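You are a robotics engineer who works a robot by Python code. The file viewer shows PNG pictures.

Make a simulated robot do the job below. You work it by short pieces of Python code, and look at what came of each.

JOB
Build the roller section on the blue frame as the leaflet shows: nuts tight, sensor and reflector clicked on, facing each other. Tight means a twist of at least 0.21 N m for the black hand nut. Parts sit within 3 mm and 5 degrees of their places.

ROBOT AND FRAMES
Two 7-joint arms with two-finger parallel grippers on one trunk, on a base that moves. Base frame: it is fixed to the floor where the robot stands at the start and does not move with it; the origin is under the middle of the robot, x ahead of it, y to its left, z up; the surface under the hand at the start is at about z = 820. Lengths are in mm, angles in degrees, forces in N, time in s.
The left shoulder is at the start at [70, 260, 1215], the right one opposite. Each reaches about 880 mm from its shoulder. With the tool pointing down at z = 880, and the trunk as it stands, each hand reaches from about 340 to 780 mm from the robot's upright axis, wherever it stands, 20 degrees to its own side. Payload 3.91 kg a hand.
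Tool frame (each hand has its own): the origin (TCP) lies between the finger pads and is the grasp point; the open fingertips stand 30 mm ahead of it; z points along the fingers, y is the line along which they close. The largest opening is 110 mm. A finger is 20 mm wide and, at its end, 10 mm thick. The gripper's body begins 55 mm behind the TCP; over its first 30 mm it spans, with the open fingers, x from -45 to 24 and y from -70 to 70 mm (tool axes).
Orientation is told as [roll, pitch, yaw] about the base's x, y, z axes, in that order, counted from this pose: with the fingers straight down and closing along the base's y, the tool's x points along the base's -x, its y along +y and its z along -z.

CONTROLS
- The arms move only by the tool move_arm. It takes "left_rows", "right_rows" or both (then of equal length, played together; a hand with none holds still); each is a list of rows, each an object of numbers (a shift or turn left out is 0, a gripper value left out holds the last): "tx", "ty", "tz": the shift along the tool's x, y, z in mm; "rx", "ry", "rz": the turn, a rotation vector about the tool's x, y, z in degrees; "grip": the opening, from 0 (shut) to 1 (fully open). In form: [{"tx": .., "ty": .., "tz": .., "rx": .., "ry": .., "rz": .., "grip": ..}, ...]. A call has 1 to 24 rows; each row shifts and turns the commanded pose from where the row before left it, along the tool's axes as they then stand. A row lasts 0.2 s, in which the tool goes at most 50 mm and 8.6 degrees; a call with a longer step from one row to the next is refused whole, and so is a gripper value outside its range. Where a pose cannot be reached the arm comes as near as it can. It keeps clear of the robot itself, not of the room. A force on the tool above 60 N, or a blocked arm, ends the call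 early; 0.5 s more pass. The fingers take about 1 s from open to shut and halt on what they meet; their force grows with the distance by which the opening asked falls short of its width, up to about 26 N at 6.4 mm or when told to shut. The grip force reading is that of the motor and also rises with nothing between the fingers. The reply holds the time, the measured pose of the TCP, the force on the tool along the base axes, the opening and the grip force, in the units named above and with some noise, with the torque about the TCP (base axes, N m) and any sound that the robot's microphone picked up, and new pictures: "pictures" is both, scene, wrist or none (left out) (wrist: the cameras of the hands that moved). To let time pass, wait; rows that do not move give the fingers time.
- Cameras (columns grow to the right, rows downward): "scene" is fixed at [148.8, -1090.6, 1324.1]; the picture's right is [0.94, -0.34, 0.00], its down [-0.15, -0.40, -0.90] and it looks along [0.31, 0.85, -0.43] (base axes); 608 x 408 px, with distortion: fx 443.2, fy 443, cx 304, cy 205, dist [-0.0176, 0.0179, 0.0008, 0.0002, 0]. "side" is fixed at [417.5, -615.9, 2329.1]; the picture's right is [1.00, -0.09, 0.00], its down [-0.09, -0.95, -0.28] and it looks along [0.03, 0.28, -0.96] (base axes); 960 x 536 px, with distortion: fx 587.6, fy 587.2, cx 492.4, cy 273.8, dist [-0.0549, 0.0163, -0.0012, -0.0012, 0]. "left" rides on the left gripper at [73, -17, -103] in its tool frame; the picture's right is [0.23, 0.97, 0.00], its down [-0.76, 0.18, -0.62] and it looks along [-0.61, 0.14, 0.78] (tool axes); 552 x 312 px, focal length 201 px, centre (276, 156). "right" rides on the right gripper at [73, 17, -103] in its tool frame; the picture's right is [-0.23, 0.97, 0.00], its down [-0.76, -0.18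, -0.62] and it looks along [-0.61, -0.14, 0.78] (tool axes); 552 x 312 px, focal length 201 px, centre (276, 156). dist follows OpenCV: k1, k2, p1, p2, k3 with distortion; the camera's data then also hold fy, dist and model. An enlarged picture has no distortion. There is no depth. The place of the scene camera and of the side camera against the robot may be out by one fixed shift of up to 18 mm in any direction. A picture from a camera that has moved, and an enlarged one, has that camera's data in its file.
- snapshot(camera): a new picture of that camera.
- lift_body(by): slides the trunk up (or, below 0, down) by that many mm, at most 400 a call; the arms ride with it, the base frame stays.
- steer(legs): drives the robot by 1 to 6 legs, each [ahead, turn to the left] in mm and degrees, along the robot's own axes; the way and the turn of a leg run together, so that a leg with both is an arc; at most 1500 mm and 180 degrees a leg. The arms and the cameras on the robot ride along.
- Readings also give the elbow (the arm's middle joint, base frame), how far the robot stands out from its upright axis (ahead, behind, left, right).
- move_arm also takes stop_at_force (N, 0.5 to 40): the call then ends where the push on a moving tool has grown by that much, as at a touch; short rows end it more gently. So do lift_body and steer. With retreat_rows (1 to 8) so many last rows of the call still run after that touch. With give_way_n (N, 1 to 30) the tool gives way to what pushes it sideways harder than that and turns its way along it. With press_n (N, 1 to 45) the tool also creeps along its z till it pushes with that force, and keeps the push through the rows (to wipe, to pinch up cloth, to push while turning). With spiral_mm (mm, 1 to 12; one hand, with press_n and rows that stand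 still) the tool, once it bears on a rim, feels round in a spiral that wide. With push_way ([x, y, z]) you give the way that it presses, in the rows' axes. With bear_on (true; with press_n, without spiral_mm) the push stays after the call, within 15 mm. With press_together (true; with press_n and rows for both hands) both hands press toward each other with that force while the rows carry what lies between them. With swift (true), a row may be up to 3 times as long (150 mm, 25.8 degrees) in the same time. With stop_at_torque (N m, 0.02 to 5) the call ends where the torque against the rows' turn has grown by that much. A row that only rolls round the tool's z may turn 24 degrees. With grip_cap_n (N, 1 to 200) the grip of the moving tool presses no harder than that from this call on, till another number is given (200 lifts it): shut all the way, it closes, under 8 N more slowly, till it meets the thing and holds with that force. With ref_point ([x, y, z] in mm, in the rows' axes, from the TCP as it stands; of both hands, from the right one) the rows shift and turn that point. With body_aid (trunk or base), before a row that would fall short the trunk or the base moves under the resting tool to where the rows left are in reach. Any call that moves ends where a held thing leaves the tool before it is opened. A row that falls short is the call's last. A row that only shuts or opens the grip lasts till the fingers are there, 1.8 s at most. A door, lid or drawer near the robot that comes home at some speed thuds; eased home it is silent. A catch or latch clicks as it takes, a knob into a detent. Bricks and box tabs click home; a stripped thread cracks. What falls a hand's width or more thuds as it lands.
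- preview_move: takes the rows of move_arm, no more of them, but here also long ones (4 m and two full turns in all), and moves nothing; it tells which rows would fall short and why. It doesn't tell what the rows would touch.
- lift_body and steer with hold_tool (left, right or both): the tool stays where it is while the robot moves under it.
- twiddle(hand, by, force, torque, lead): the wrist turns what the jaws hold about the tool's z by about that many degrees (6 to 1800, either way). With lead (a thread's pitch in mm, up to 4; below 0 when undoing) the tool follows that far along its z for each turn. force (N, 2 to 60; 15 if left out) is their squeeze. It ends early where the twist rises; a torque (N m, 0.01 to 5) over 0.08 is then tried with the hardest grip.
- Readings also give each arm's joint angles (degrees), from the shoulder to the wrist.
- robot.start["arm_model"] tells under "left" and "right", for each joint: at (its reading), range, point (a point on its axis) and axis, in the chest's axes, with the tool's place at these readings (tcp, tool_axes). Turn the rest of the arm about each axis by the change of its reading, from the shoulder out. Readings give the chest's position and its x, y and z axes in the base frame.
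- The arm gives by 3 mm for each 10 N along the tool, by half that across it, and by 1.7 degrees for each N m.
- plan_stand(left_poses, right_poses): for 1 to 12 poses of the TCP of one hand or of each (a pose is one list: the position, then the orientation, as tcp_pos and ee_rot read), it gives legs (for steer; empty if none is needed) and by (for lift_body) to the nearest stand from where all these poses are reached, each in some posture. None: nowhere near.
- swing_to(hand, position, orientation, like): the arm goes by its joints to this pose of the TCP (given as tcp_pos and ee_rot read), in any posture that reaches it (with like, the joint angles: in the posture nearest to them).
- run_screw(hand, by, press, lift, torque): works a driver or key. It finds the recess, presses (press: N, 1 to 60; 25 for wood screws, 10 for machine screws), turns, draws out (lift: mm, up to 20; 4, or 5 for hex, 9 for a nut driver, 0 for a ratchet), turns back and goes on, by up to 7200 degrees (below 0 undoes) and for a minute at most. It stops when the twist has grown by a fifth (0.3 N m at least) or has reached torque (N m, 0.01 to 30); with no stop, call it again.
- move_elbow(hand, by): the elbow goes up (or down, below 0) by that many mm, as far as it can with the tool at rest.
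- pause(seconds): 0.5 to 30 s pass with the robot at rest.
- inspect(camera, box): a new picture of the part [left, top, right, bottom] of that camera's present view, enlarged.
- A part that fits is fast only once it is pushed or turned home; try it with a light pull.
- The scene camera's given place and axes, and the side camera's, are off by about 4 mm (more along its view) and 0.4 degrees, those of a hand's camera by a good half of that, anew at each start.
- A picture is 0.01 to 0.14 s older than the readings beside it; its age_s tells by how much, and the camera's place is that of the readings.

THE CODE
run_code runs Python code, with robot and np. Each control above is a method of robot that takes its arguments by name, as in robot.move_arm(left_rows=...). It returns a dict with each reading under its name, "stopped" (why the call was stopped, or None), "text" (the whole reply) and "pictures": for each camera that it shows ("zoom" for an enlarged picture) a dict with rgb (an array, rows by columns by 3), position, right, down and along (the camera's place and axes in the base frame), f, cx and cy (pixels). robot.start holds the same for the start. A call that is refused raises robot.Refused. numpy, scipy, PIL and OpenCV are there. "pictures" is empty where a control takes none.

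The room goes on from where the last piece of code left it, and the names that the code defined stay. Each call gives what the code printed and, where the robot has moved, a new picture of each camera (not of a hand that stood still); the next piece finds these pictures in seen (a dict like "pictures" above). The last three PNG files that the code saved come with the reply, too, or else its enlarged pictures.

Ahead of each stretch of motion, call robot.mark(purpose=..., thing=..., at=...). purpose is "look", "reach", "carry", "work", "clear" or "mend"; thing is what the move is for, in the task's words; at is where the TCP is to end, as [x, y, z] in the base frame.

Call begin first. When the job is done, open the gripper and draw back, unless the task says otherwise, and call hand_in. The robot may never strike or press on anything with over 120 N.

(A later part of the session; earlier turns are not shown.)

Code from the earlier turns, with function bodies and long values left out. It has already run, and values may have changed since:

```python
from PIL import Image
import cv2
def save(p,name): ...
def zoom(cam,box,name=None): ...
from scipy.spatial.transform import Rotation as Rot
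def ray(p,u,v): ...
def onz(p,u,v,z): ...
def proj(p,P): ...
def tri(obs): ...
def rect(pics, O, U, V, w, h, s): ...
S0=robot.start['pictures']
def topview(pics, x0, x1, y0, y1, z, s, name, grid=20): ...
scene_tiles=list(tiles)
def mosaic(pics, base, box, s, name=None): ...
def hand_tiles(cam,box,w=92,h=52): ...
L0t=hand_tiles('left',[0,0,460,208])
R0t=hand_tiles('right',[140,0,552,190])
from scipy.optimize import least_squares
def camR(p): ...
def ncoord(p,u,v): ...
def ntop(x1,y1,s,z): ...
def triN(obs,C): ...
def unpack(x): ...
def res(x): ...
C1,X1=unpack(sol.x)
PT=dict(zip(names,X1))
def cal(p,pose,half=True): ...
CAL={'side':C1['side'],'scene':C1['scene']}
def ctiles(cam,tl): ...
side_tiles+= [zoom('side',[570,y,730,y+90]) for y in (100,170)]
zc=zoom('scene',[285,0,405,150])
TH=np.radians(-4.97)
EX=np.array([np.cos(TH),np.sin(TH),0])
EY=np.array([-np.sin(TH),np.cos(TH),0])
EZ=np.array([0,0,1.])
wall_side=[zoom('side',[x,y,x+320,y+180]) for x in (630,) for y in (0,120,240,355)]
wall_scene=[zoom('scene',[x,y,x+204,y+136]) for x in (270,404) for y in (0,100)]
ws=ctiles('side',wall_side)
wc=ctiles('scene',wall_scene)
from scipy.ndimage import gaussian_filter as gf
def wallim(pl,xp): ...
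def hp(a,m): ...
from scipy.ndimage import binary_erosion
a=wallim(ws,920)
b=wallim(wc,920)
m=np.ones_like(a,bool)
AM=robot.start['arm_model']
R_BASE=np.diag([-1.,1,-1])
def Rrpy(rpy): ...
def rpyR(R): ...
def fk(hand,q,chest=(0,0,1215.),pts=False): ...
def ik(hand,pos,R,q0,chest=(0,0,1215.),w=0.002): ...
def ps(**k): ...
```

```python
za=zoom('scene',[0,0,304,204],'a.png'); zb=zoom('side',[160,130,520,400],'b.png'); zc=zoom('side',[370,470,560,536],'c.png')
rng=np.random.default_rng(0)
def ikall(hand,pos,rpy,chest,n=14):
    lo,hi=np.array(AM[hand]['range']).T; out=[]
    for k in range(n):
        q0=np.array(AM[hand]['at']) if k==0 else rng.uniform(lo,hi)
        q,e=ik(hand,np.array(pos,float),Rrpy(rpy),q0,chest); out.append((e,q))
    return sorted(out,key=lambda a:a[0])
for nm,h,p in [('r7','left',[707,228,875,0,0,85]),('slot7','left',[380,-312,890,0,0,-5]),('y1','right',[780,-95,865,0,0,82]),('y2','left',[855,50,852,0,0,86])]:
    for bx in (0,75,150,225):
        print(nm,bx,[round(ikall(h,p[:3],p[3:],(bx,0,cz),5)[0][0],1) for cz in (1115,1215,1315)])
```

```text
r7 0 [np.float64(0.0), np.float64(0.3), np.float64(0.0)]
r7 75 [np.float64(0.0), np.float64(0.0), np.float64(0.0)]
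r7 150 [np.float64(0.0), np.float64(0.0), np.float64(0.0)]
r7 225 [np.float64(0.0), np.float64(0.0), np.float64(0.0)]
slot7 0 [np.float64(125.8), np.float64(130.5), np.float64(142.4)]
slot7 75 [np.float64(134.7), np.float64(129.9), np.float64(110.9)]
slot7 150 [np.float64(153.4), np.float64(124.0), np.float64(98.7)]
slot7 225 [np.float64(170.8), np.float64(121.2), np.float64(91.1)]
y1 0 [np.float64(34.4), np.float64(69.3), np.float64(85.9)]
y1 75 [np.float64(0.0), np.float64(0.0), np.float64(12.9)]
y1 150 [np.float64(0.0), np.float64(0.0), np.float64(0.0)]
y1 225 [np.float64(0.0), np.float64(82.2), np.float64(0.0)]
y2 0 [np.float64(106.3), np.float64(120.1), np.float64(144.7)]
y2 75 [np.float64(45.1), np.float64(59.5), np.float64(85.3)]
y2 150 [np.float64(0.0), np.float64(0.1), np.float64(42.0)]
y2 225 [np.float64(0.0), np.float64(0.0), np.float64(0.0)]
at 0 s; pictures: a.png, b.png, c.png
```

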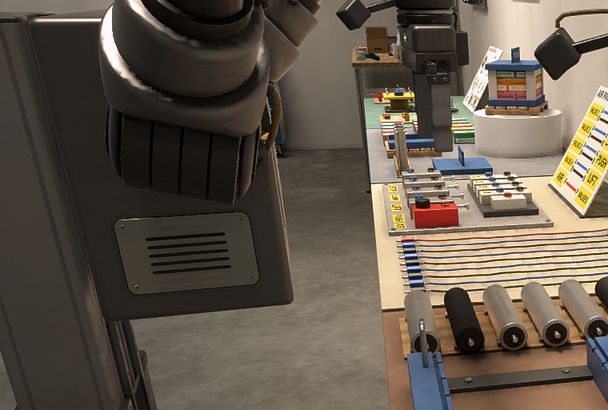

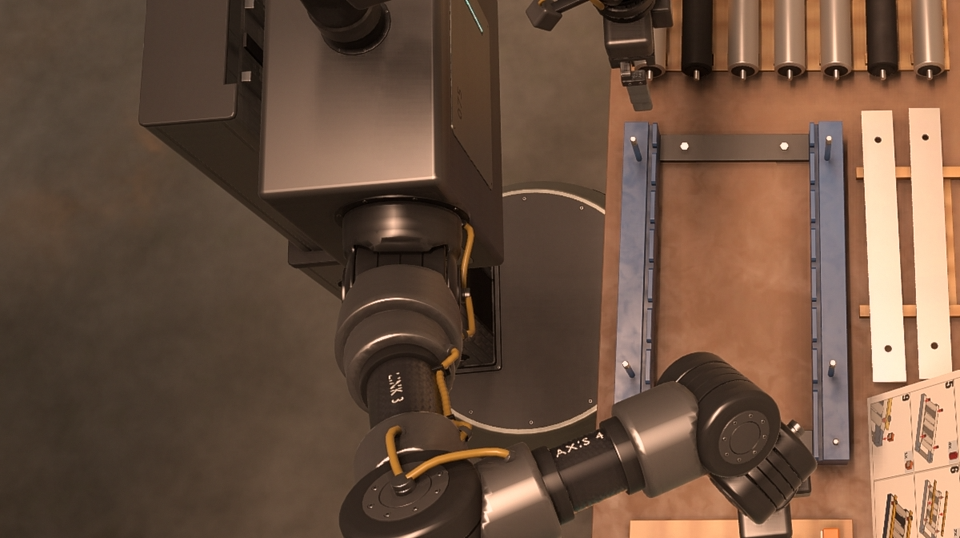

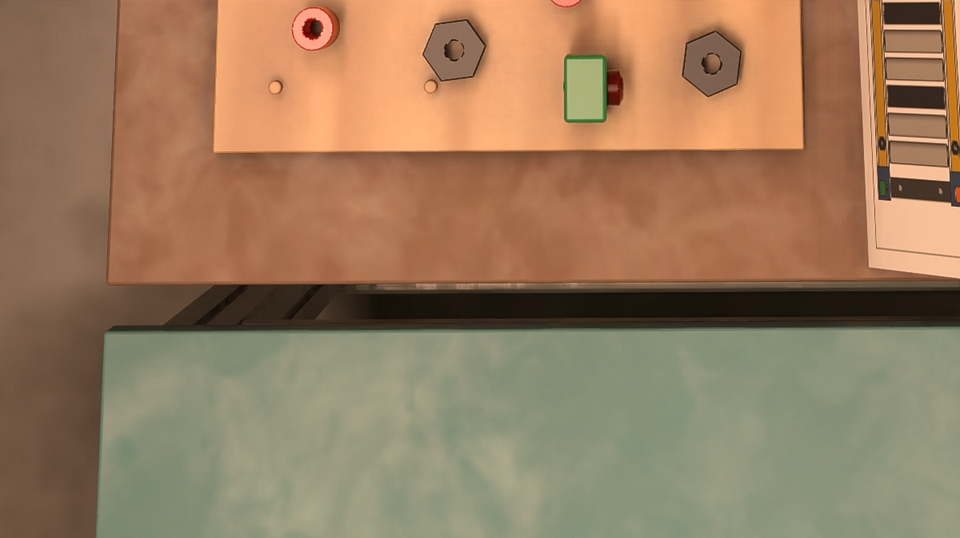

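```python
print(tri([(S0['side'],351.5,261),(S0['scene'],146.5,151.5)]))
def row(p0,R0,p1,R1,g=None):
    t=R0.T@(np.array(p1)-p0); r=np.degrees(Rot.from_matrix(R0.T@R1).as_rotvec())
    d=dict(tx=float(t[0]),ty=float(t[1]),tz=float(t[2]),rx=float(r[0]),ry=float(r[1]),rz=float(r[2]))
    if g is not None: d['grip']=float(np.clip(g/110.,0,1))
    return d
CMD={h:(np.array(robot.start[h+'_tcp_pos'],float),Rrpy(robot.start[h+'_ee_rot'])) for h in('left','right')}
NOW=[0,0,0,0]  # base x,y,heading, trunk offset
def Rz(a): return Rot.from_euler('z',a,degrees=True).as_matrix()
def prev(hand,poses,stand=None,show=True):
    stand=NOW if stand is None else stand
    p0,R0=CMD[hand]; rows=[]
    D=Rz(NOW[2]-stand[2])
    for P in poses:
        p=np.array(P[:3],float); R=Rrpy(P[3:6]) if len(P)>4 else Rrpy([0,0,P[3]])
        p=D@(p-[stand[0],stand[1],stand[3]])+[NOW[0],NOW[1],NOW[3]]; R=D@R
        rows.append(row(p0,R0,p,R)); p0,R0=p,R
    try: r=robot.preview_move(**{hand+'_rows':rows})
    except robot.Refused as e: print('refused',e); return None
    if show: print(r['text'])
    return r
r=prev('left',[[377,255,1000,85],[377,255,875,85],[377,255,1000,85],[406,-35,1000,-5],[406,-35,890,-5]]); print(r.keys())
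r=prev('left',[[377,255,1000,-95],[377,255,875,-95],[377,255,1000,-95],[406,-35,1000,-5],[406,-35,890,-5]])
for hd in (0,-15,-25):
  for yw in (85,-95):
    print('--',hd,yw)
    prev('left',[[707,228,1000,yw],[707,228,875,yw],[707,228,1000,yw],[382,-310,1000,-5],[382,-310,890,-5],[382,-310,1000,-5],[311,260,1000,yw],[311,260,875,yw]],[0,0,hd,0])
```

```text
(array([ 136.87, -175.96, 1038.46]), [4.81, 4.81])
every row is in reach
dict_keys(['stopped', 'text', 'every row is in reach', 'pictures'])
left hand would fall short: row 1, 2, 3, 4 (row 1: joint 5, 7 at its end (1 is at the shoulder); short by 218.0 mm and 67.0 degrees; another posture of the arm reaches the last pose; with body_aid the robot looks for a place from which the rows are in reach)
-- 0 85
left hand would fall short: row 4, 5, 6, 7, 8 (row 4: joint 2, 5 at its end (1 is at the shoulder); short by 196.0 mm and 28.0 degrees; another posture of the arm reaches the last pose; with body_aid the robot looks for a place from which the rows are in reach)
-- 0 -95
left hand would fall short: row 1, 2, 3, 4, 5, 6, 7, 8 (row 1: joint 3, 7 at its end (1 is at the shoulder); short by 373.0 mm and 73.0 degrees; another posture of the arm reaches the last pose; with body_aid the robot looks for a place from which the rows are in reach)
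-- -15 85
left hand would fall short: row 4, 5, 6, 7, 8 (row 4: joint 2, 5 at its end (1 is at the shoulder); short by 55.0 mm and 8.0 degrees; the last pose is in reach with the trunk moved by 100.0 mm; with body_aid the robot looks for a place from which the rows are in reach)
-- -15 -95
left hand would fall short: row 1, 2, 3, 4, 5, 6, 7, 8 (row 1: joint 3, 7 at its end (1 is at the shoulder); short by 411.0 mm and 62.0 degrees; the last pose is in reach with the trunk moved by 100.0 mm; with body_aid the robot looks for a place from which the rows are in reach)
-- -25 85
left hand would fall short: row 7, 8 (row 7: joint 4 at its end (1 is at the shoulder); short by 283.0 mm and 45.0 degrees; the last pose is in reach with the trunk moved by 100.0 mm; with body_aid the robot looks for a place from which the rows are in reach)
-- -25 -95
left hand would fall short: row 1, 2, 3, 4, 7, 8 (row 1: joint 7 at its end (1 is at the shoulder); short by 445.0 mm and 55.0 degrees; the last pose is in reach with the trunk moved by 100.0 mm; with body_aid the robot looks for a place from which the rows are in reach)
at 0 s; pictures: scene, side
```

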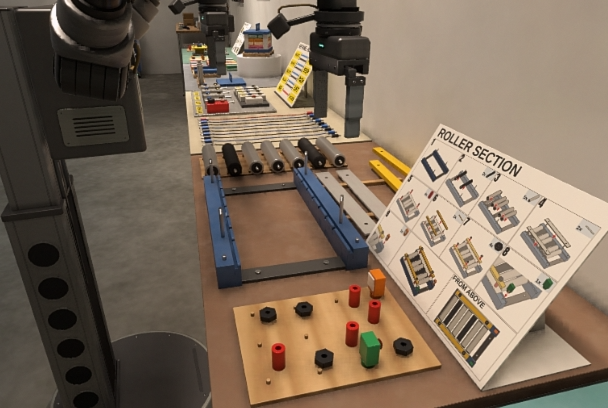

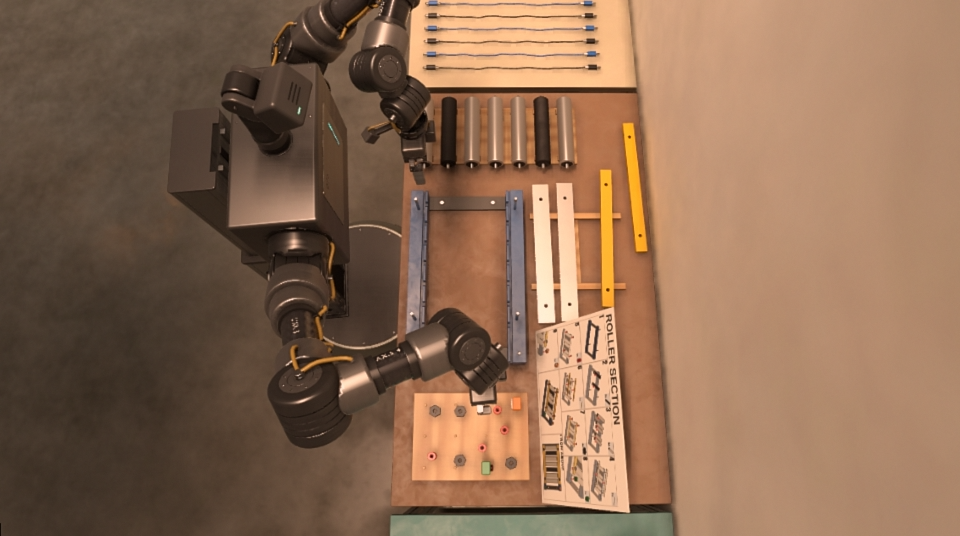

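```python
def rotv(a,th):
    K=np.array([[0,-a[2],a[1]],[a[2],0,-a[0]],[-a[1],a[0],0]])
    return np.eye(3)+np.sin(th)[:,None,None]*K+(1-np.cos(th))[:,None,None]*(K@K)
def fkv(hand,Q):
    m=AM[hand];n=len(Q);R=np.tile(np.eye(3),(n,1,1));t=np.zeros((n,3));Ps=[];As=[]
    for i in range(7):
        a=np.array(m['axis'][i]);a/=np.linalg.norm(a);p=np.array(m['point'][i])
        Ps.append(R@p+t);As.append(R@a)
        Ri=rotv(a,np.radians(Q[:,i]-m['at'][i])); t=np.einsum('nij,nj->ni',R,p-Ri@p)+t; R=R@Ri
    return R@np.array(m['tcp'])+t,R@np.array(m['tool_axes']).T,np.stack(Ps,1),np.stack(As,1)
# closed-form sweep for the left arm, tool down: choose the direction of the short wrist link, solve the rest
def sweep(W2):
    # W2 relative to the shoulder; returns candidate q1..q6 and the yaw of axis 6
    ps,q6=np.meshgrid(np.radians(np.arange(0,360,4.)),np.radians(np.arange(-115,116,3.))); ps=ps.ravel();q6=q6.ravel()
    return ps,q6
def margin_map(hand,P,q0,iters=150):
    lo,hi=np.array(AM[hand]['range']).T; n=len(P); Q=np.tile(np.array(q0,float),(n,1))
    T0=fkv(hand,Q)[0]
    for it in range(iters):
        T,R,Ps,As=fkv(hand,Q); Pt=T0+(P-T0)*min(1,(it+1)/40)
        e=np.concatenate([Pt-T,300*np.cross(R[:,:,2],[0,0,-1.])[:,:2]],1)
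        J=np.concatenate([np.cross(As,T[:,None]-Ps),300*As[:,:,:2]],2).transpose(0,2,1)[:,:,:6]
        Ji=J.transpose(0,2,1)@np.linalg.inv(J@J.transpose(0,2,1)+np.eye(5)*100)
        g=(np.exp(-(Q-lo)/6)-np.exp(-(hi-Q)/6))[:,:6]; g=g/(np.abs(g).max(1,keepdims=True)+1e-9)*np.radians(2)*(it<iters-25)*min(1,(iters-it)/70)
        N=np.eye(6)-np.linalg.pinv(J)@J
        dq=np.einsum('nij,nj->ni',Ji,e)+np.einsum('nij,nj->ni',N,g)
        Q[:,:6]=np.clip(Q[:,:6]+np.clip(np.degrees(dq),-6,6),lo[:6],hi[:6])
    T,R,Ps,As=fkv(hand,Q); err=np.linalg.norm(P-T,axis=1)+300*np.linalg.norm(R[:,:2,2],axis=1)
    M=np.minimum(Q-lo,hi-Q)[:,:6]
    return Q,np.where(err<1,M.min(1),-1),M.argmin(1)+1
xs=np.arange(800,99,-50);ys=np.arange(650,-301,-50)
for dz in (-225,-335,-435,-535):
    P=np.array([[x,y,dz] for x in xs for y in ys],float)
    Q,M,j=margin_map('left',P,AM['left']['at'])
    print('tcp z - chest z',dz); print('    '+''.join('%6d'%y for y in ys))
    for i,x in enumerate(xs): print('%4d'%x+''.join('     .' if M[i*len(ys)+k]<0 else '%4d/%d'%(M[i*len(ys)+k],j[i*len(ys)+k]) for k in range(len(ys))))
```

```text
0   150   100    50     0   -50  -100  -150  -200  -250  -300
 800     .     .     .     .     .     .     .     .     .     .     .     .     .     .     .     .     .     .     .     .
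 750     .     .     .     .     .     .  16/6     .     .     .     .     .     .     .     .     .     .     .     .     .
 700     .     .     .     .     .     .   2/3   8/3   9/3   8/3   2/3     .     .     .     .     .     .     .     .     .
 650     .     .     .   8/3  12/5  14/5  15/5  16/5  17/5  18/5  18/3  18/3  12/2   3/2     .     .     .     .     .     .
 600     .   5/3  10/5  12/5  14/5  15/5  17/5  18/5  19/5  20/5  21/3  22/5  20/2  12/2   3/2     .     .     .     .     .
 550   7/5   9/5  11/5  12/5  14/5  15/5  17/5  19/5  20/5  22/5  23/3  24/3  24/2  17/2   9/2   0/2     .     .     .     .
 500   7/5   8/5   9/5  11/5  13/5  15/5  17/5  19/5  21/5  22/5  24/3  25/3  26/5  19/2  12/2   4/2     .     .     .     .
 450   5/5   5/5   7/5   9/5  11/5  14/5  16/5  19/5  21/4  21/4  24/4  26/5  26/2  20/2  13/2   6/2     .     .     .     .
 400   0/5   0/5   2/5   5/5   8/5  12/5  12/4  10/4   9/4  10/4  13/4  17/4  23/4  19/2  13/2   6/2     .     .     .     .
 350     .     .     .   0/5   5/5   5/4   1/4     .     .   0/4   3/4   8/4  14/4  18/2  11/2   5/2     .     .     .     .
 300   7/5   2/5     .     .   0/5     .     .     .     .     .     .     .   5/4  13/4   9/2   2/2     .     .     .     .
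 250  28/2  21/4  12/4   2/4     .     .     .     .     .     .     .     .     .   6/4   4/2     .     .     .     .     .
 200  25/2  17/4   6/4     .     .     .     .     .     .     .     .     .     .   1/4     .     .     .     .     .     .
 150     .     .   3/4     .     .     .     .     .     .     .     .     .     .     .     .     .     .     .     .     .
 100     .     .     .     .     .     .     .     .     .     .     .     .     .     .     .     .     .     .     .     .
tcp z - chest z -335
       650   600   550   500   450   400   350   300   250   200   150   100    50     0   -50  -100  -150  -200  -250  -300
 800     .     .     .     .     .     .     .     .     .     .     .     .     .     .     .     .     .     .     .     .
 750     .     .     .     .     .     .     .     .     .     .     .     .     .     .     .     .     .     .     .     .
 700     .     .     .     .     .     .   3/3   8/3   9/3   6/3     .     .     .     .     .     .     .     .     .     .
 650     .     .     .  13/3  18/5  19/5  20/5  20/5  21/5  21/5  20/5  19/2  11/2   1/2   0/2     .     .     .     .     .
 600     .  11/3  18/5  19/5  20/5  20/5  21/5  22/5  22/5  22/5  23/5  22/5  19/2  11/2   1/2     .     .     .     .     .
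 550  17/5  18/5  19/5  19/5  20/5  20/5  21/5  22/5  22/5  23/5  24/5  24/5  23/2  16/2   8/2     .     .     .     .     .
 500  17/5  18/5  18/5  19/5  19/5  20/5  21/5  22/5  22/5  23/5  24/5  24/5  24/5  18/2  11/2   3/2     .     .     .     .
 450  16/5  16/5  17/5  17/5  18/5  19/5  20/5  21/5  22/5  23/5  24/5  25/5  25/5  19/2  12/2   5/2     .     .     .     .
 400  14/5  14/5  14/5  15/5  16/5  18/5  18/4  16/4  16/4  17/4  19/4  23/4  24/2  18/2  11/2   5/2     .     .     .     .
 350  10/5  10/5  11/5  13/5  14/5  12/4   8/4   6/4   6/4   7/4  10/4  14/4  20/4  15/2   9/2   3/2     .     .     .     .
 300   7/5   6/5   7/5   9/5   9/4   3/4     .     .     .     .   1/4   6/4  12/4  12/2   6/2   1/2     .     .     .     .
 250  11/5   9/5   7/5   6/5   1/4     .     .     .     .     .     .     .   5/4   6/2   2/2     .     .     .     .     .
 200  25/5  22/5  13/4   4/4     .     .     .     .     .     .     .     .     .   0/2     .     .     .     .     .     .
 150  29/4  19/4  10/4   0/4     .     .     .     .     .     .     .     .     .     .     .     .     .     .     .     .
 100  27/2  18/4   8/4     .     .     .     .     .     .     .     .     .     .     .     .     .     .     .     .     .
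tcp z - chest z -435
       650   600   550   500   450   400   350   300   250   200   150   100    50     0   -50  -100  -150  -200  -250  -300
 800     .     .     .     .     .     .     .     .     .     .     .     .     .     .     .     .     .     .     .     .
 750     .     .     .     .     .     .     .     .     .     .     .     .     .     .     .     .     .     .     .     .
 700     .     .     .     .     .     .     .     .     .     .     .     .     .     .     .     .     .     .     .     .
 650     .     .     .     .  13/3  23/5  23/5  23/5  23/5  23/5  22/2  13/2     .   0/4     .     .     .     .     .     .
 600     .     .  21/3  25/5  25/5  25/5  25/5  25/5  25/5  25/5  24/5  23/5  16/2   6/2     .     .     .     .     .     .
 550   9/3  25/5  26/5  26/5  26/5  26/5  25/5  25/5  25/5  25/5  25/5  24/5  22/2  14/2   5/2     .     .     .     .     .
 500  26/5  26/5  26/5  26/5  26/5  26/5  25/5  25/5  25/5  25/5  25/5  25/5  24/5  17/2  10/2   0/2     .     .     .     .
 450  27/5  27/5  26/5  26/5  26/5  25/5  25/5  25/5  25/5  24/5  24/5  24/5  24/5  18/2  11/2   4/2     .     .     .     .
 400  28/5  27/5  27/5  26/5  25/5  25/5  24/5  24/5  24/5  23/5  24/5  24/5  23/5  18/2  11/2   4/2     .     .     .     .
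 350  28/5  28/5  27/5  26/5  25/5  24/4  21/4  19/4  18/4  19/4  22/4  22/5  22/5  16/2  10/2   4/2     .     .     .     .
 300  30/5  30/5  29/5  27/4  21/4  16/4  13/4  11/4  10/4  11/4  14/4  18/4  19/2  13/2   7/2   2/2     .     .     .     .
 250  36/5  35/5  29/4  21/4  15/4  10/4   6/4   4/4   3/4   4/4   7/4  12/4  13/2   8/2   3/2     .     .     .     .     .
 200  42/4  32/4  24/4  17/4  10/4   5/4   1/4     .     .     .   2/4   7/4   6/2   3/2   0/2     .     .     .     .     .
 150  28/3  29/4  21/4  14/4   7/4   1/4     .     .     .     .     .   0/2   0/2     .     .     .     .     .     .     .
 100  18/3  15/3  10/3  12/4   5/4   0/4     .     .     .     .     .     .     .     .     .     .     .     .     .     .
tcp z - chest z -535
       650   600   550   500   450   400   350   300   250   200   150   100    50     0   -50  -100  -150  -200  -250  -300
 800     .     .     .     .     .     .     .     .     .     .     .     .     .     .     .     .     .     .     .     .
 750     .     .     .     .     .     .     .     .     .     .     .     .     .     .     .     .     .     .     .     .
 700     .     .     .     .     .     .     .     .     .     .     .     .     .     .     .     .     .     .     .     .
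 650     .     .     .     .     .     .     .     .     .     .     .     .     .     .     .     .     .     .     .     .
 600     .     .     .   5/3  24/3  30/5  29/5  29/5  28/5  27/5  24/2  15/2   1/3     .     .     .     .     .     .     .
 550     .   3/3  27/4  32/5  31/5  31/5  30/5  30/5  29/5  28/5  27/5  25/2  17/2   7/2     .     .     .     .     .     .
 500  15/3  34/5  34/5  33/5  33/5  32/5  31/5  30/5  29/5  28/5  27/5  26/5  22/2  15/2   5/2     .     .     .     .     .
 450  36/5  36/5  35/5  34/5  33/5  32/5  31/5  30/5  29/5  28/5  27/5  26/5  25/2  18/2  10/2   0/2     .     .     .     .
 400  38/5  37/5  37/5  36/5  35/5  33/5  32/5  30/5  29/5  27/5  26/5  25/5  24/5  18/2  12/2   3/2     .     .     .     .
 350  40/5  40/5  39/5  38/5  36/5  34/5  32/5  30/5  28/5  26/5  25/5  24/5  23/5  18/2  12/2   4/2     .     .     .     .
 300  44/5  43/5  42/5  41/5  37/4  33/4  30/4  28/4  27/5  25/5  23/5  22/5  21/5  16/2  10/2   4/2     .     .     .     .
 250  49/5  49/5  43/4  36/4  31/4  27/4  24/4  22/4  22/4  22/5  20/5  19/5  18/5  13/2   8/2   3/2     .     .     .     .
 200  56/4  46/4  39/4  32/4  27/4  22/4  19/4  18/4  17/4  19/4  16/5  16/5  14/5  10/2   5/2   1/2     .     .     .     .
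 150  52/4  43/4  36/4  29/4  24/4  19/4  16/4  14/4  14/4  14/5  10/3  10/5  10/5   5/2   1/2     .     .     .     .     .
 100  51/4  42/4  34/4  27/4  22/4  18/4  15/4  13/4  13/4   2/3   2/3   4/5   4/2   0/2     .     .     .     .     .     .
at 0 s; pictures: none, as the robot has not moved
```

```python
def W(a,b,z=0): return a*EX+b*EY+z*EZ
def Fc(P): P=np.asarray(P); return np.array([P@EX,P@EY,P[2]])
for k in PT: print(k,Fc(PT[k]))
def pview(pics,O,U,V,w,h,s,u0=0,v0=0,su=1,sv=1,grid=10,lines=False):
    im=rect(pics,O,U,V,w,h,s).copy()
    a=np.ceil(min(u0,u0+su*w)/grid)*grid
    while a<=max(u0,u0+su*w):
        u=int(round((a-u0)*su*s)); cv2.line(im,(u,0),(u,im.shape[0] if lines else 8),(0,255,255),1); cv2.putText(im,'%d'%a,(u-12,20),0,0.35,(0,255,255),1); a+=grid
    a=np.ceil(min(v0,v0+sv*h)/grid)*grid
    while a<=max(v0,v0+sv*h):
        v=int(round((a-v0)*sv*s)); cv2.line(im,(0,v),(im.shape[1] if lines else 8,v),(0,255,255),1); cv2.putText(im,'%d'%a,(10,v+4),0,0.35,(0,255,255),1); a+=grid
    return im
def vtop(pl,a0,a1,b0,b1,z,s,**k): return pview(pl,W(a1,b1,z),-EY,-EX,b1-b0,a1-a0,s,b1,a1,-1,-1,**k)
def vend(pl,a0,a1,z0,z1,b,s,**k): return pview(pl,W(a0,b,z1),EX,-EZ,a1-a0,z1-z0,s,a0,z1,1,-1,**k)
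def vside(pl,b0,b1,z0,z1,a,s,**k): return pview(pl,W(a,b1,z1),-EY,-EZ,b1-b0,z1-z0,s,b1,z1,-1,-1,**k)
def put(name,*rows):
    rows=[r if isinstance(r,list) else [r] for r in rows]; out=[]
    for r in rows:
        h=max(i.shape[0] for i in r); out.append(np.hstack([np.pad(i,((0,h-i.shape[0]+4),(0,4),(0,0))) for i in r]))
    w=max(i.shape[1] for i in out); Image.fromarray(np.vstack([np.pad(i,((0,0),(0,w-i.shape[1]),(0,0))) for i in out])).save(name)
cs=ctiles('scene',scene_tiles); cd=ctiles('side',side_tiles)
cl=[cal(p,C1['L0']) for p in L0t]; cr=[cal(p,C1['R0']) for p in R0t]
yb=Fc(PT['cFRo'])[1]
put('a.png',[vend(cs,250,320,812,890,yb,10),vend(cs,500,570,812,890,yb,10)])
put('b.png',vtop(cd,500,545,-320,110,868.8,4),vtop(cd,272,315,-320,110,868.8,4),vtop(cl,272,315,-320,110,868.8,4),vside(cl,-320,110,845,880,512.5,4),vside(cr,-320,110,845,880,512.5,4))
```

```text
bFL [477.28  76.39 830.23]
bNL [336.69  76.37 830.57]
bFR [ 476.86 -346.47  830.71]
sFL [535.28  40.83 935.75]
sNL [278.21  40.73 936.4 ]
sFR [ 535.07 -261.27  935.51]
sNR [ 278.05 -261.13  936.21]
pF [ 539.83 -349.69  877.36]
h1L [609.32  82.23 835.71]
h1R [ 613.77 -219.08  835.58]
h2L [676.31  85.76 835.78]
y1L [791.21 123.02 844.28]
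n1 [ 330.44 -486.91  841.15]
n2 [ 392.98 -487.84  841.12]
n3 [ 392.94 -605.36  841.06]
n4 [ 517.28 -612.2   840.7 ]
sp1 [ 484.7  -486.32  862.12]
sp2 [ 501.68 -534.43  862.03]
sp3 [ 447.36 -575.7   862.01]
sp4 [ 326.49 -594.64  861.99]
cFLo [557.38  95.91 868.66]
cNLo [256.7   95.36 869.32]
cFRo [ 556.62 -371.33  868.96]
bd1 [ 561.23 -442.18  826.99]
bd2 [ 561.65 -651.9   825.65]
bd3 [ 276.49 -442.24  826.76]
ax1 [287.26 171.51 847.24]
ax2 [353.16 170.62 848.72]
ax3 [419.15 171.43 848.16]
ax4 [485.6  171.45 848.52]
ax5 [551.66 171.86 847.87]
ax6 [617.83 171.59 847.94]
ax7 [684.61 172.15 847.65]
y2L [872.02 279.18 831.99]
at 0 s; pictures: a.png, b.png
```

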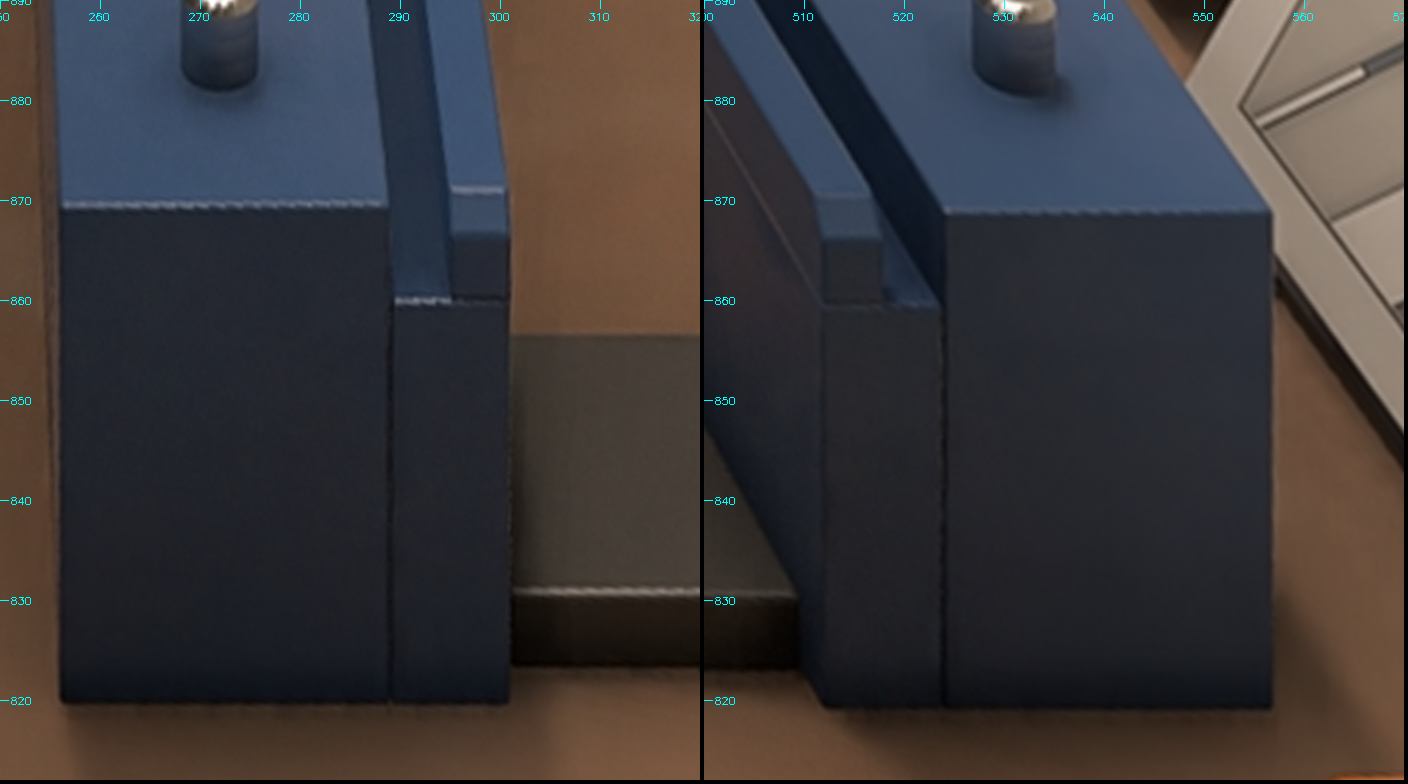

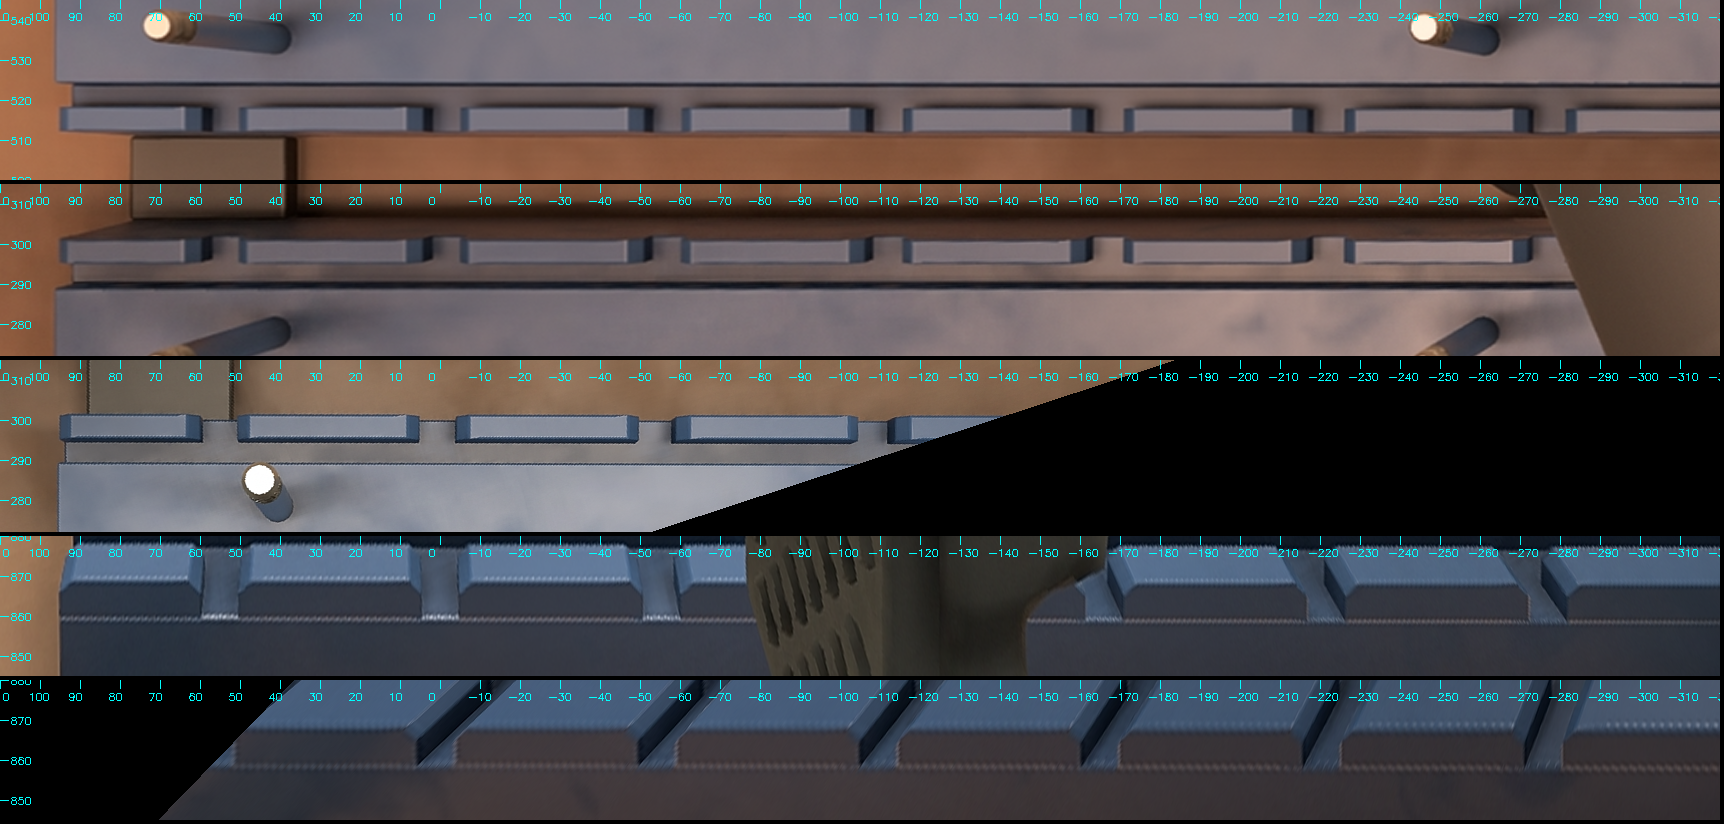

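```python
put('a.png',[vtop(cd,255,720,155,215,848,3.4),vtop(cd,255,720,360,420,848,3.4),vtop(cl,255,720,155,420,848,3.4)])
RA=[287.3,353.2,419.3,485.5,551.6,617.8,684.2]; RB=287.6
SB=[-110.3+55.2*(3-k) for k in range(7)]; SA=406.55
pts=[W(a,RB,z) for a in RA for z in(870,995)]+[W(SA,b,z) for b in SB for z in(886,995)]
pts=np.array(pts); cand=[(bx,by,hd,tz) for bx in(-75,0,50) for by in (0,) for hd in(-15,-20,-25,-30,-35) for tz in(100,150,200)]
P=np.concatenate([(pts-[bx,by,1215+tz])@Rz(hd) for bx,by,hd,tz in cand])
Q,M,j=margin_map('left',P,AM['left']['at'])
M=M.reshape(len(cand),14,2).min(2)
for c,m in zip(cand,M): print(c,m.astype(int))
```

```text
(-75, 0, -15, 100) [-1 12 18 19 20 19 -1 24 24 23 15  6 -1 -1]
(-75, 0, -15, 150) [ 4 17 21 22 22 21 -1 24 24 22 14  4 -1 -1]
(-75, 0, -15, 200) [11 23 24 25 25 -1 -1 24 24 22 13  0 -1 -1]
(-75, 0, -20, 100) [-1  8 16 18 19 19 -1 23 24 24 21 13  2 -1]
(-75, 0, -20, 150) [ 1 13 20 21 22 21 -1 23 24 24 20 12 -1 -1]
(-75, 0, -20, 200) [ 9 19 24 25 25 22 -1 24 24 24 19  9 -1 -1]
(-75, 0, -25, 100) [-1  4 14 16 17 18 14 21 24 25 24 19 10 -1]
(-75, 0, -25, 150) [-1 10 19 20 21 21 -1 23 24 24 24 18  8 -1]
(-75, 0, -25, 200) [ 6 16 24 24 25 25 -1 24 24 25 24 17  4 -1]
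(-75, 0, -30, 100) [-1  1 10 13 15 17 17 16 22 24 25 24 17  7]
(-75, 0, -30, 150) [-1  7 17 19 20 21 16 21 23 24 24 24 16  4]
(-75, 0, -30, 200) [ 5 14 24 24 25 25 -1 23 24 24 25 24 14 -1]
(-75, 0, -35, 100) [-1 -1  4  8 12 15 16 12 17 23 24 25 24 15]
(-75, 0, -35, 150) [-1  5 15 17 19 20 21 17 22 23 24 24 23 13]
(-75, 0, -35, 200) [ 4 12 23 25 25 25 12 23 23 24 24 25 22  9]
(0, 0, -15, 100) [-1 -1 10 18 19 20 19 18 24 20 13  5 -1 -1]
(0, 0, -15, 150) [-1  3 15 21 22 22 21 23 24 20 13  5 -1 -1]
(0, 0, -15, 200) [ 0 10 21 24 25 25  7 23 24 20 13  3 -1 -1]
(0, 0, -20, 100) [-1 -1  6 16 18 19 19 13 20 23 18 11  2 -1]
(0, 0, -20, 150) [-1  0 11 20 21 22 22 18 24 23 18 11  1 -1]
(0, 0, -20, 200) [-1  7 18 24 24 25 24 23 23 23 18 10 -1 -1]
(0, 0, -25, 100) [-1 -1  2 14 16 17 18  8 15 23 23 16  9 -1]
(0, 0, -25, 150) [-1 -1  8 18 20 21 21 13 20 24 23 16  8 -1]
(0, 0, -25, 200) [-1  5 15 24 24 25 25 20 23 24 23 16  6 -1]
(0, 0, -30, 100) [-1 -1 -1 10 13 15 17  4 10 19 24 21 14  6]
(0, 0, -30, 150) [-1 -1  5 17 18 20 21  9 15 23 24 21 14  4]
(0, 0, -30, 200) [-1  3 12 24 24 25 25 16 22 23 24 21 13  1]
(0, 0, -35, 100) [-1 -1 -1  4  8 12 15 -1  6 14 23 24 20 13]
(0, 0, -35, 150) [-1 -1  4 15 17 18 20  5 11 18 24 24 20 12]
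(0, 0, -35, 200) [-1  2 11 21 25 25 25 12 17 23 24 24 19 10]
(50, 0, -15, 100) [-1 -1  0 13 19 20 20 10 18 17 10  3 -1 -1]
(50, 0, -15, 150) [-1 -1  5 18 21 22 22 15 22 16 10  3 -1 -1]
(50, 0, -15, 200) [-1  2 12 23 24 25 25 21 22 17 10  3 -1 -1]
(50, 0, -20, 100) [-1 -1 -1  9 17 18 19  6 13 20 14  8  1 -1]
(50, 0, -20, 150) [-1 -1  2 14 20 21 22 11 18 20 14  8  0 -1]
(50, 0, -20, 200) [-1  0  9 20 24 25 25 17 22 21 14  8  0 -1]
(50, 0, -25, 100) [-1 -1 -1  5 14 16 18  1  9 17 18 13  6 -1]
(50, 0, -25, 150) [-1 -1 -1 11 19 20 21  6 14 22 18 13  6 -1]
(50, 0, -25, 200) [-1 -1  7 17 24 24 25 13 20 23 18 13  5 -1]
(50, 0, -30, 100) [-1 -1 -1  2 11 14 16 -1  4 13 23 17 11  3]
(50, 0, -30, 150) [-1 -1 -1  8 17 19 20  2  9 18 22 17 11  2]
(50, 0, -30, 200) [-1 -1  5 15 24 24 25  9 16 22 23 17 11  1]
(50, 0, -35, 100) [-1 -1 -1  0  5  9 13 -1  0  8 18 22 16  9]
(50, 0, -35, 150) [-1 -1 -1  6 16 17 19 -1  5 13 23 21 16  9]
(50, 0, -35, 200) [-1 -1  4 13 24 25 25  6 12 20 23 21 16  8]
at 0 s; pictures: a.png
```

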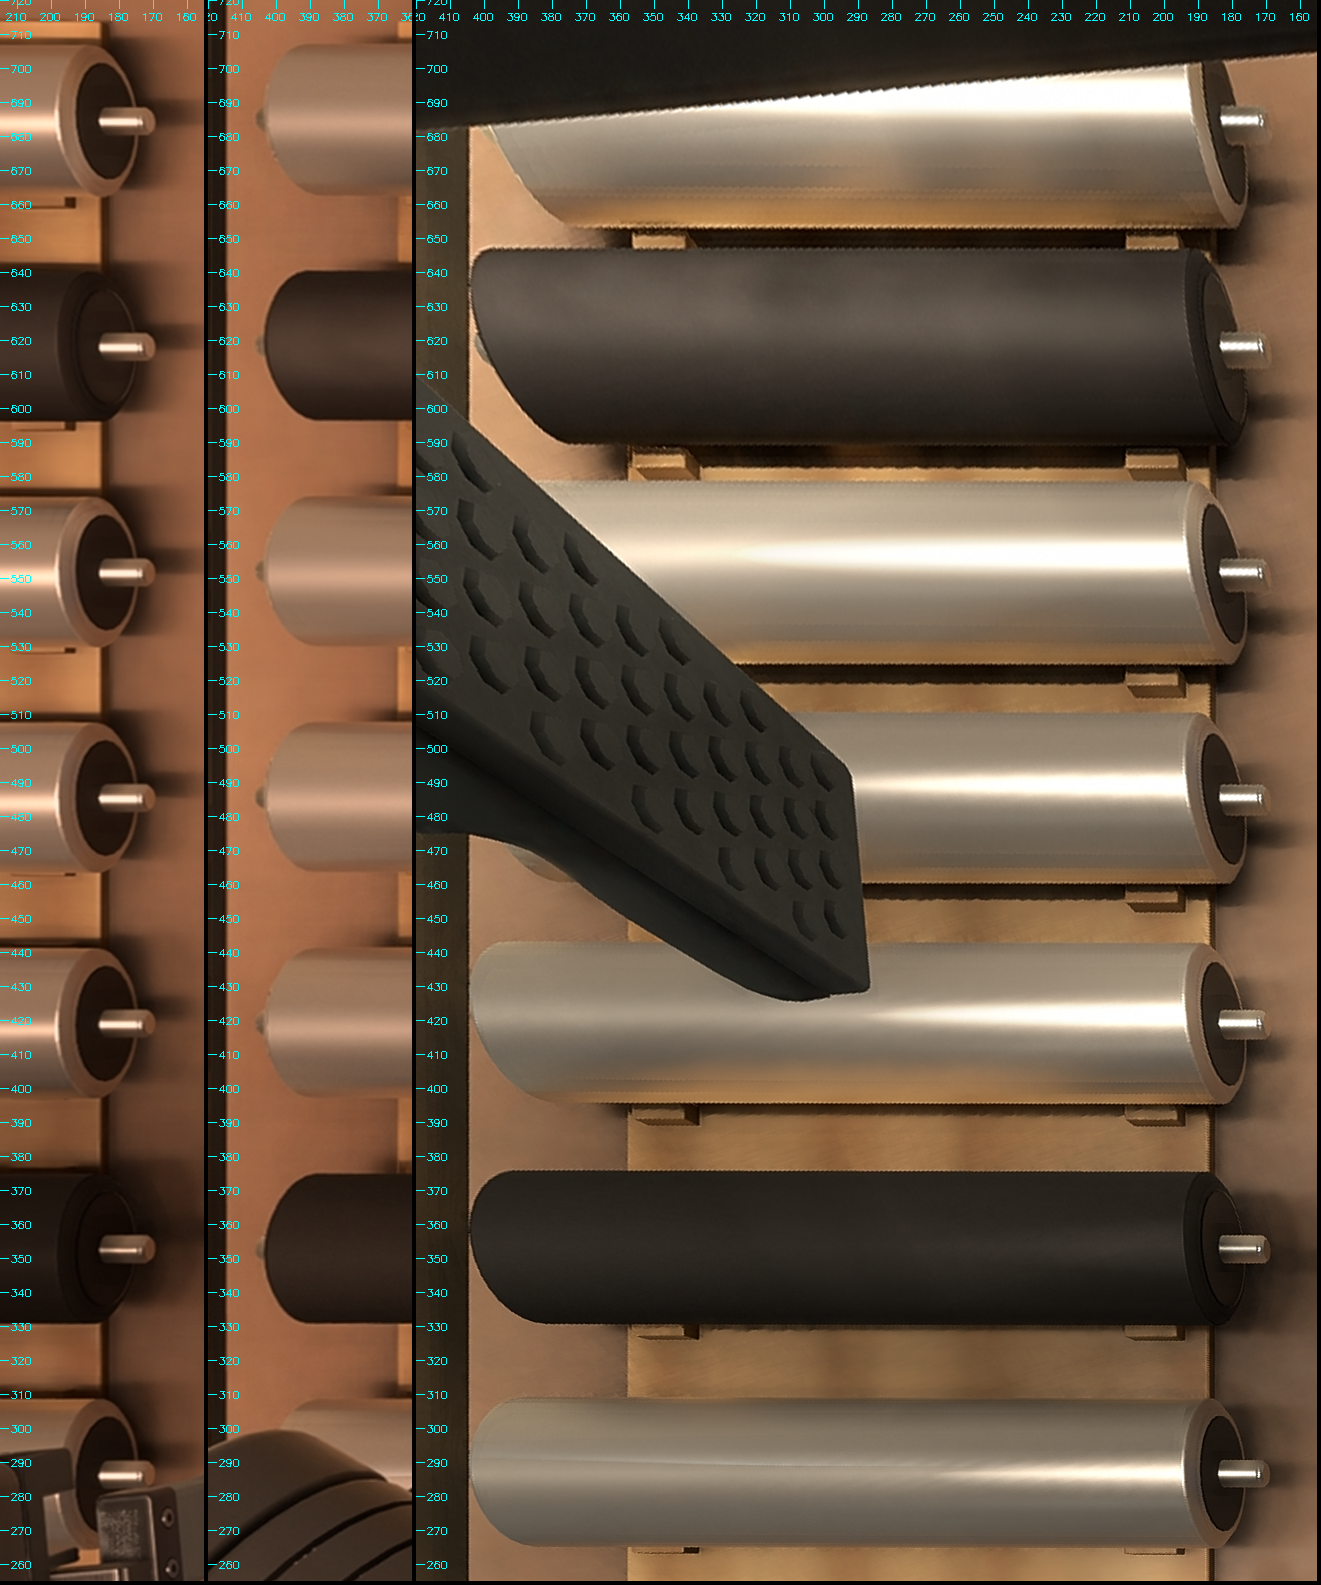

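```python
def toolview(pl,T,R,plane,off,rng1,rng2,s,**k):
    # plane 'xz' at y=off, 'yz' at x=off, 'xy' at z=off (tool axes)
    ax={'x':0,'y':1,'z':2}; i,j=ax[plane[0]],ax[plane[1]]; n=3-i-j
    O=T+R[:,n]*off+R[:,i]*rng1[0]+R[:,j]*rng2[0]
    return pview(pl,O,R[:,i],R[:,j],rng1[1]-rng1[0],rng2[1]-rng2[0],s,rng1[0],rng2[0],1,1,**k)
def look(cam,P,n=1,mag=6):
    # enlarged calibrated pictures around 3D points
    out=[]; b=cal(S0[cam],CAL[cam]); H,Wd=S0[cam]['rgb'].shape[:2]; w,h=Wd/mag,H/mag
    for p in np.atleast_2d(P):
        (u,v),_=proj(b,p); l=np.clip(u-w/2,0,Wd-w); t=np.clip(v-h/2,0,H-h)
        for _ in range(n): out.append(cal(zoom(cam,[float(l),float(t),float(l+w),float(t+h)]),CAL[cam]))
    return out
TR,RR=CMD['right']; TL,RL=CMD['left']
a=look('scene',[TR+[0,0,z] for z in(-20,10,40,70,100,130,160)]); b=look('scene',TL+[0,-55,0]); c=look('side',[TL,TL+[0,0,100]]); d=look('side',[TR,TR+[0,0,100]])
put('a.png',[toolview(a,TR,RR,'xz',-65,(-50,50),(-120,40),5),toolview(b,TL,RL,'xz',-65,(-50,50),(-120,40),5),toolview(c,TL,RL,'xz',-65,(-50,50),(-120,40),5)],[toolview(d,TR,RR,'xy',-80,(-60,60),(-90,60),4),toolview(c,TL,RL,'xy',-80,(-60,60),(-90,60),4)])
ST=[-80,0,-35,200]
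def F4(a,b,z,yaw): return list(W(a,b,z))+[yaw-4.97]
for rk,sl in[(1,1),(5,4),(0,0),(6,6)]:
    prev('left',[F4(RA[rk],RB,930,90),F4(RA[rk],RB,870,90),F4(RA[rk],RB,940,90),F4(420,170,995,45),F4(SA,SB[sl],995,0),F4(SA,SB[sl],886,0),F4(SA,SB[sl],960,0),F4(RA[2],RB,930,90)],ST)
```

```text
left hand would fall short: row 1, 2, 3, 4, 5 (row 1: joint 4 at its end (1 is at the shoulder); short by 522.0 mm and 96.0 degrees; another posture of the arm reaches the last pose; with body_aid the robot looks for a place from which the rows are in reach)
every row is in reach
left hand would fall short: row 1, 2, 3, 4, 5, 6 (row 1: joint 4 at its end (1 is at the shoulder); short by 523.0 mm and 97.0 degrees; another posture of the arm reaches the last pose; with body_aid the robot looks for a place from which the rows are in reach)
every row is in reach
at 0 s; pictures: scene, side, a.png
```

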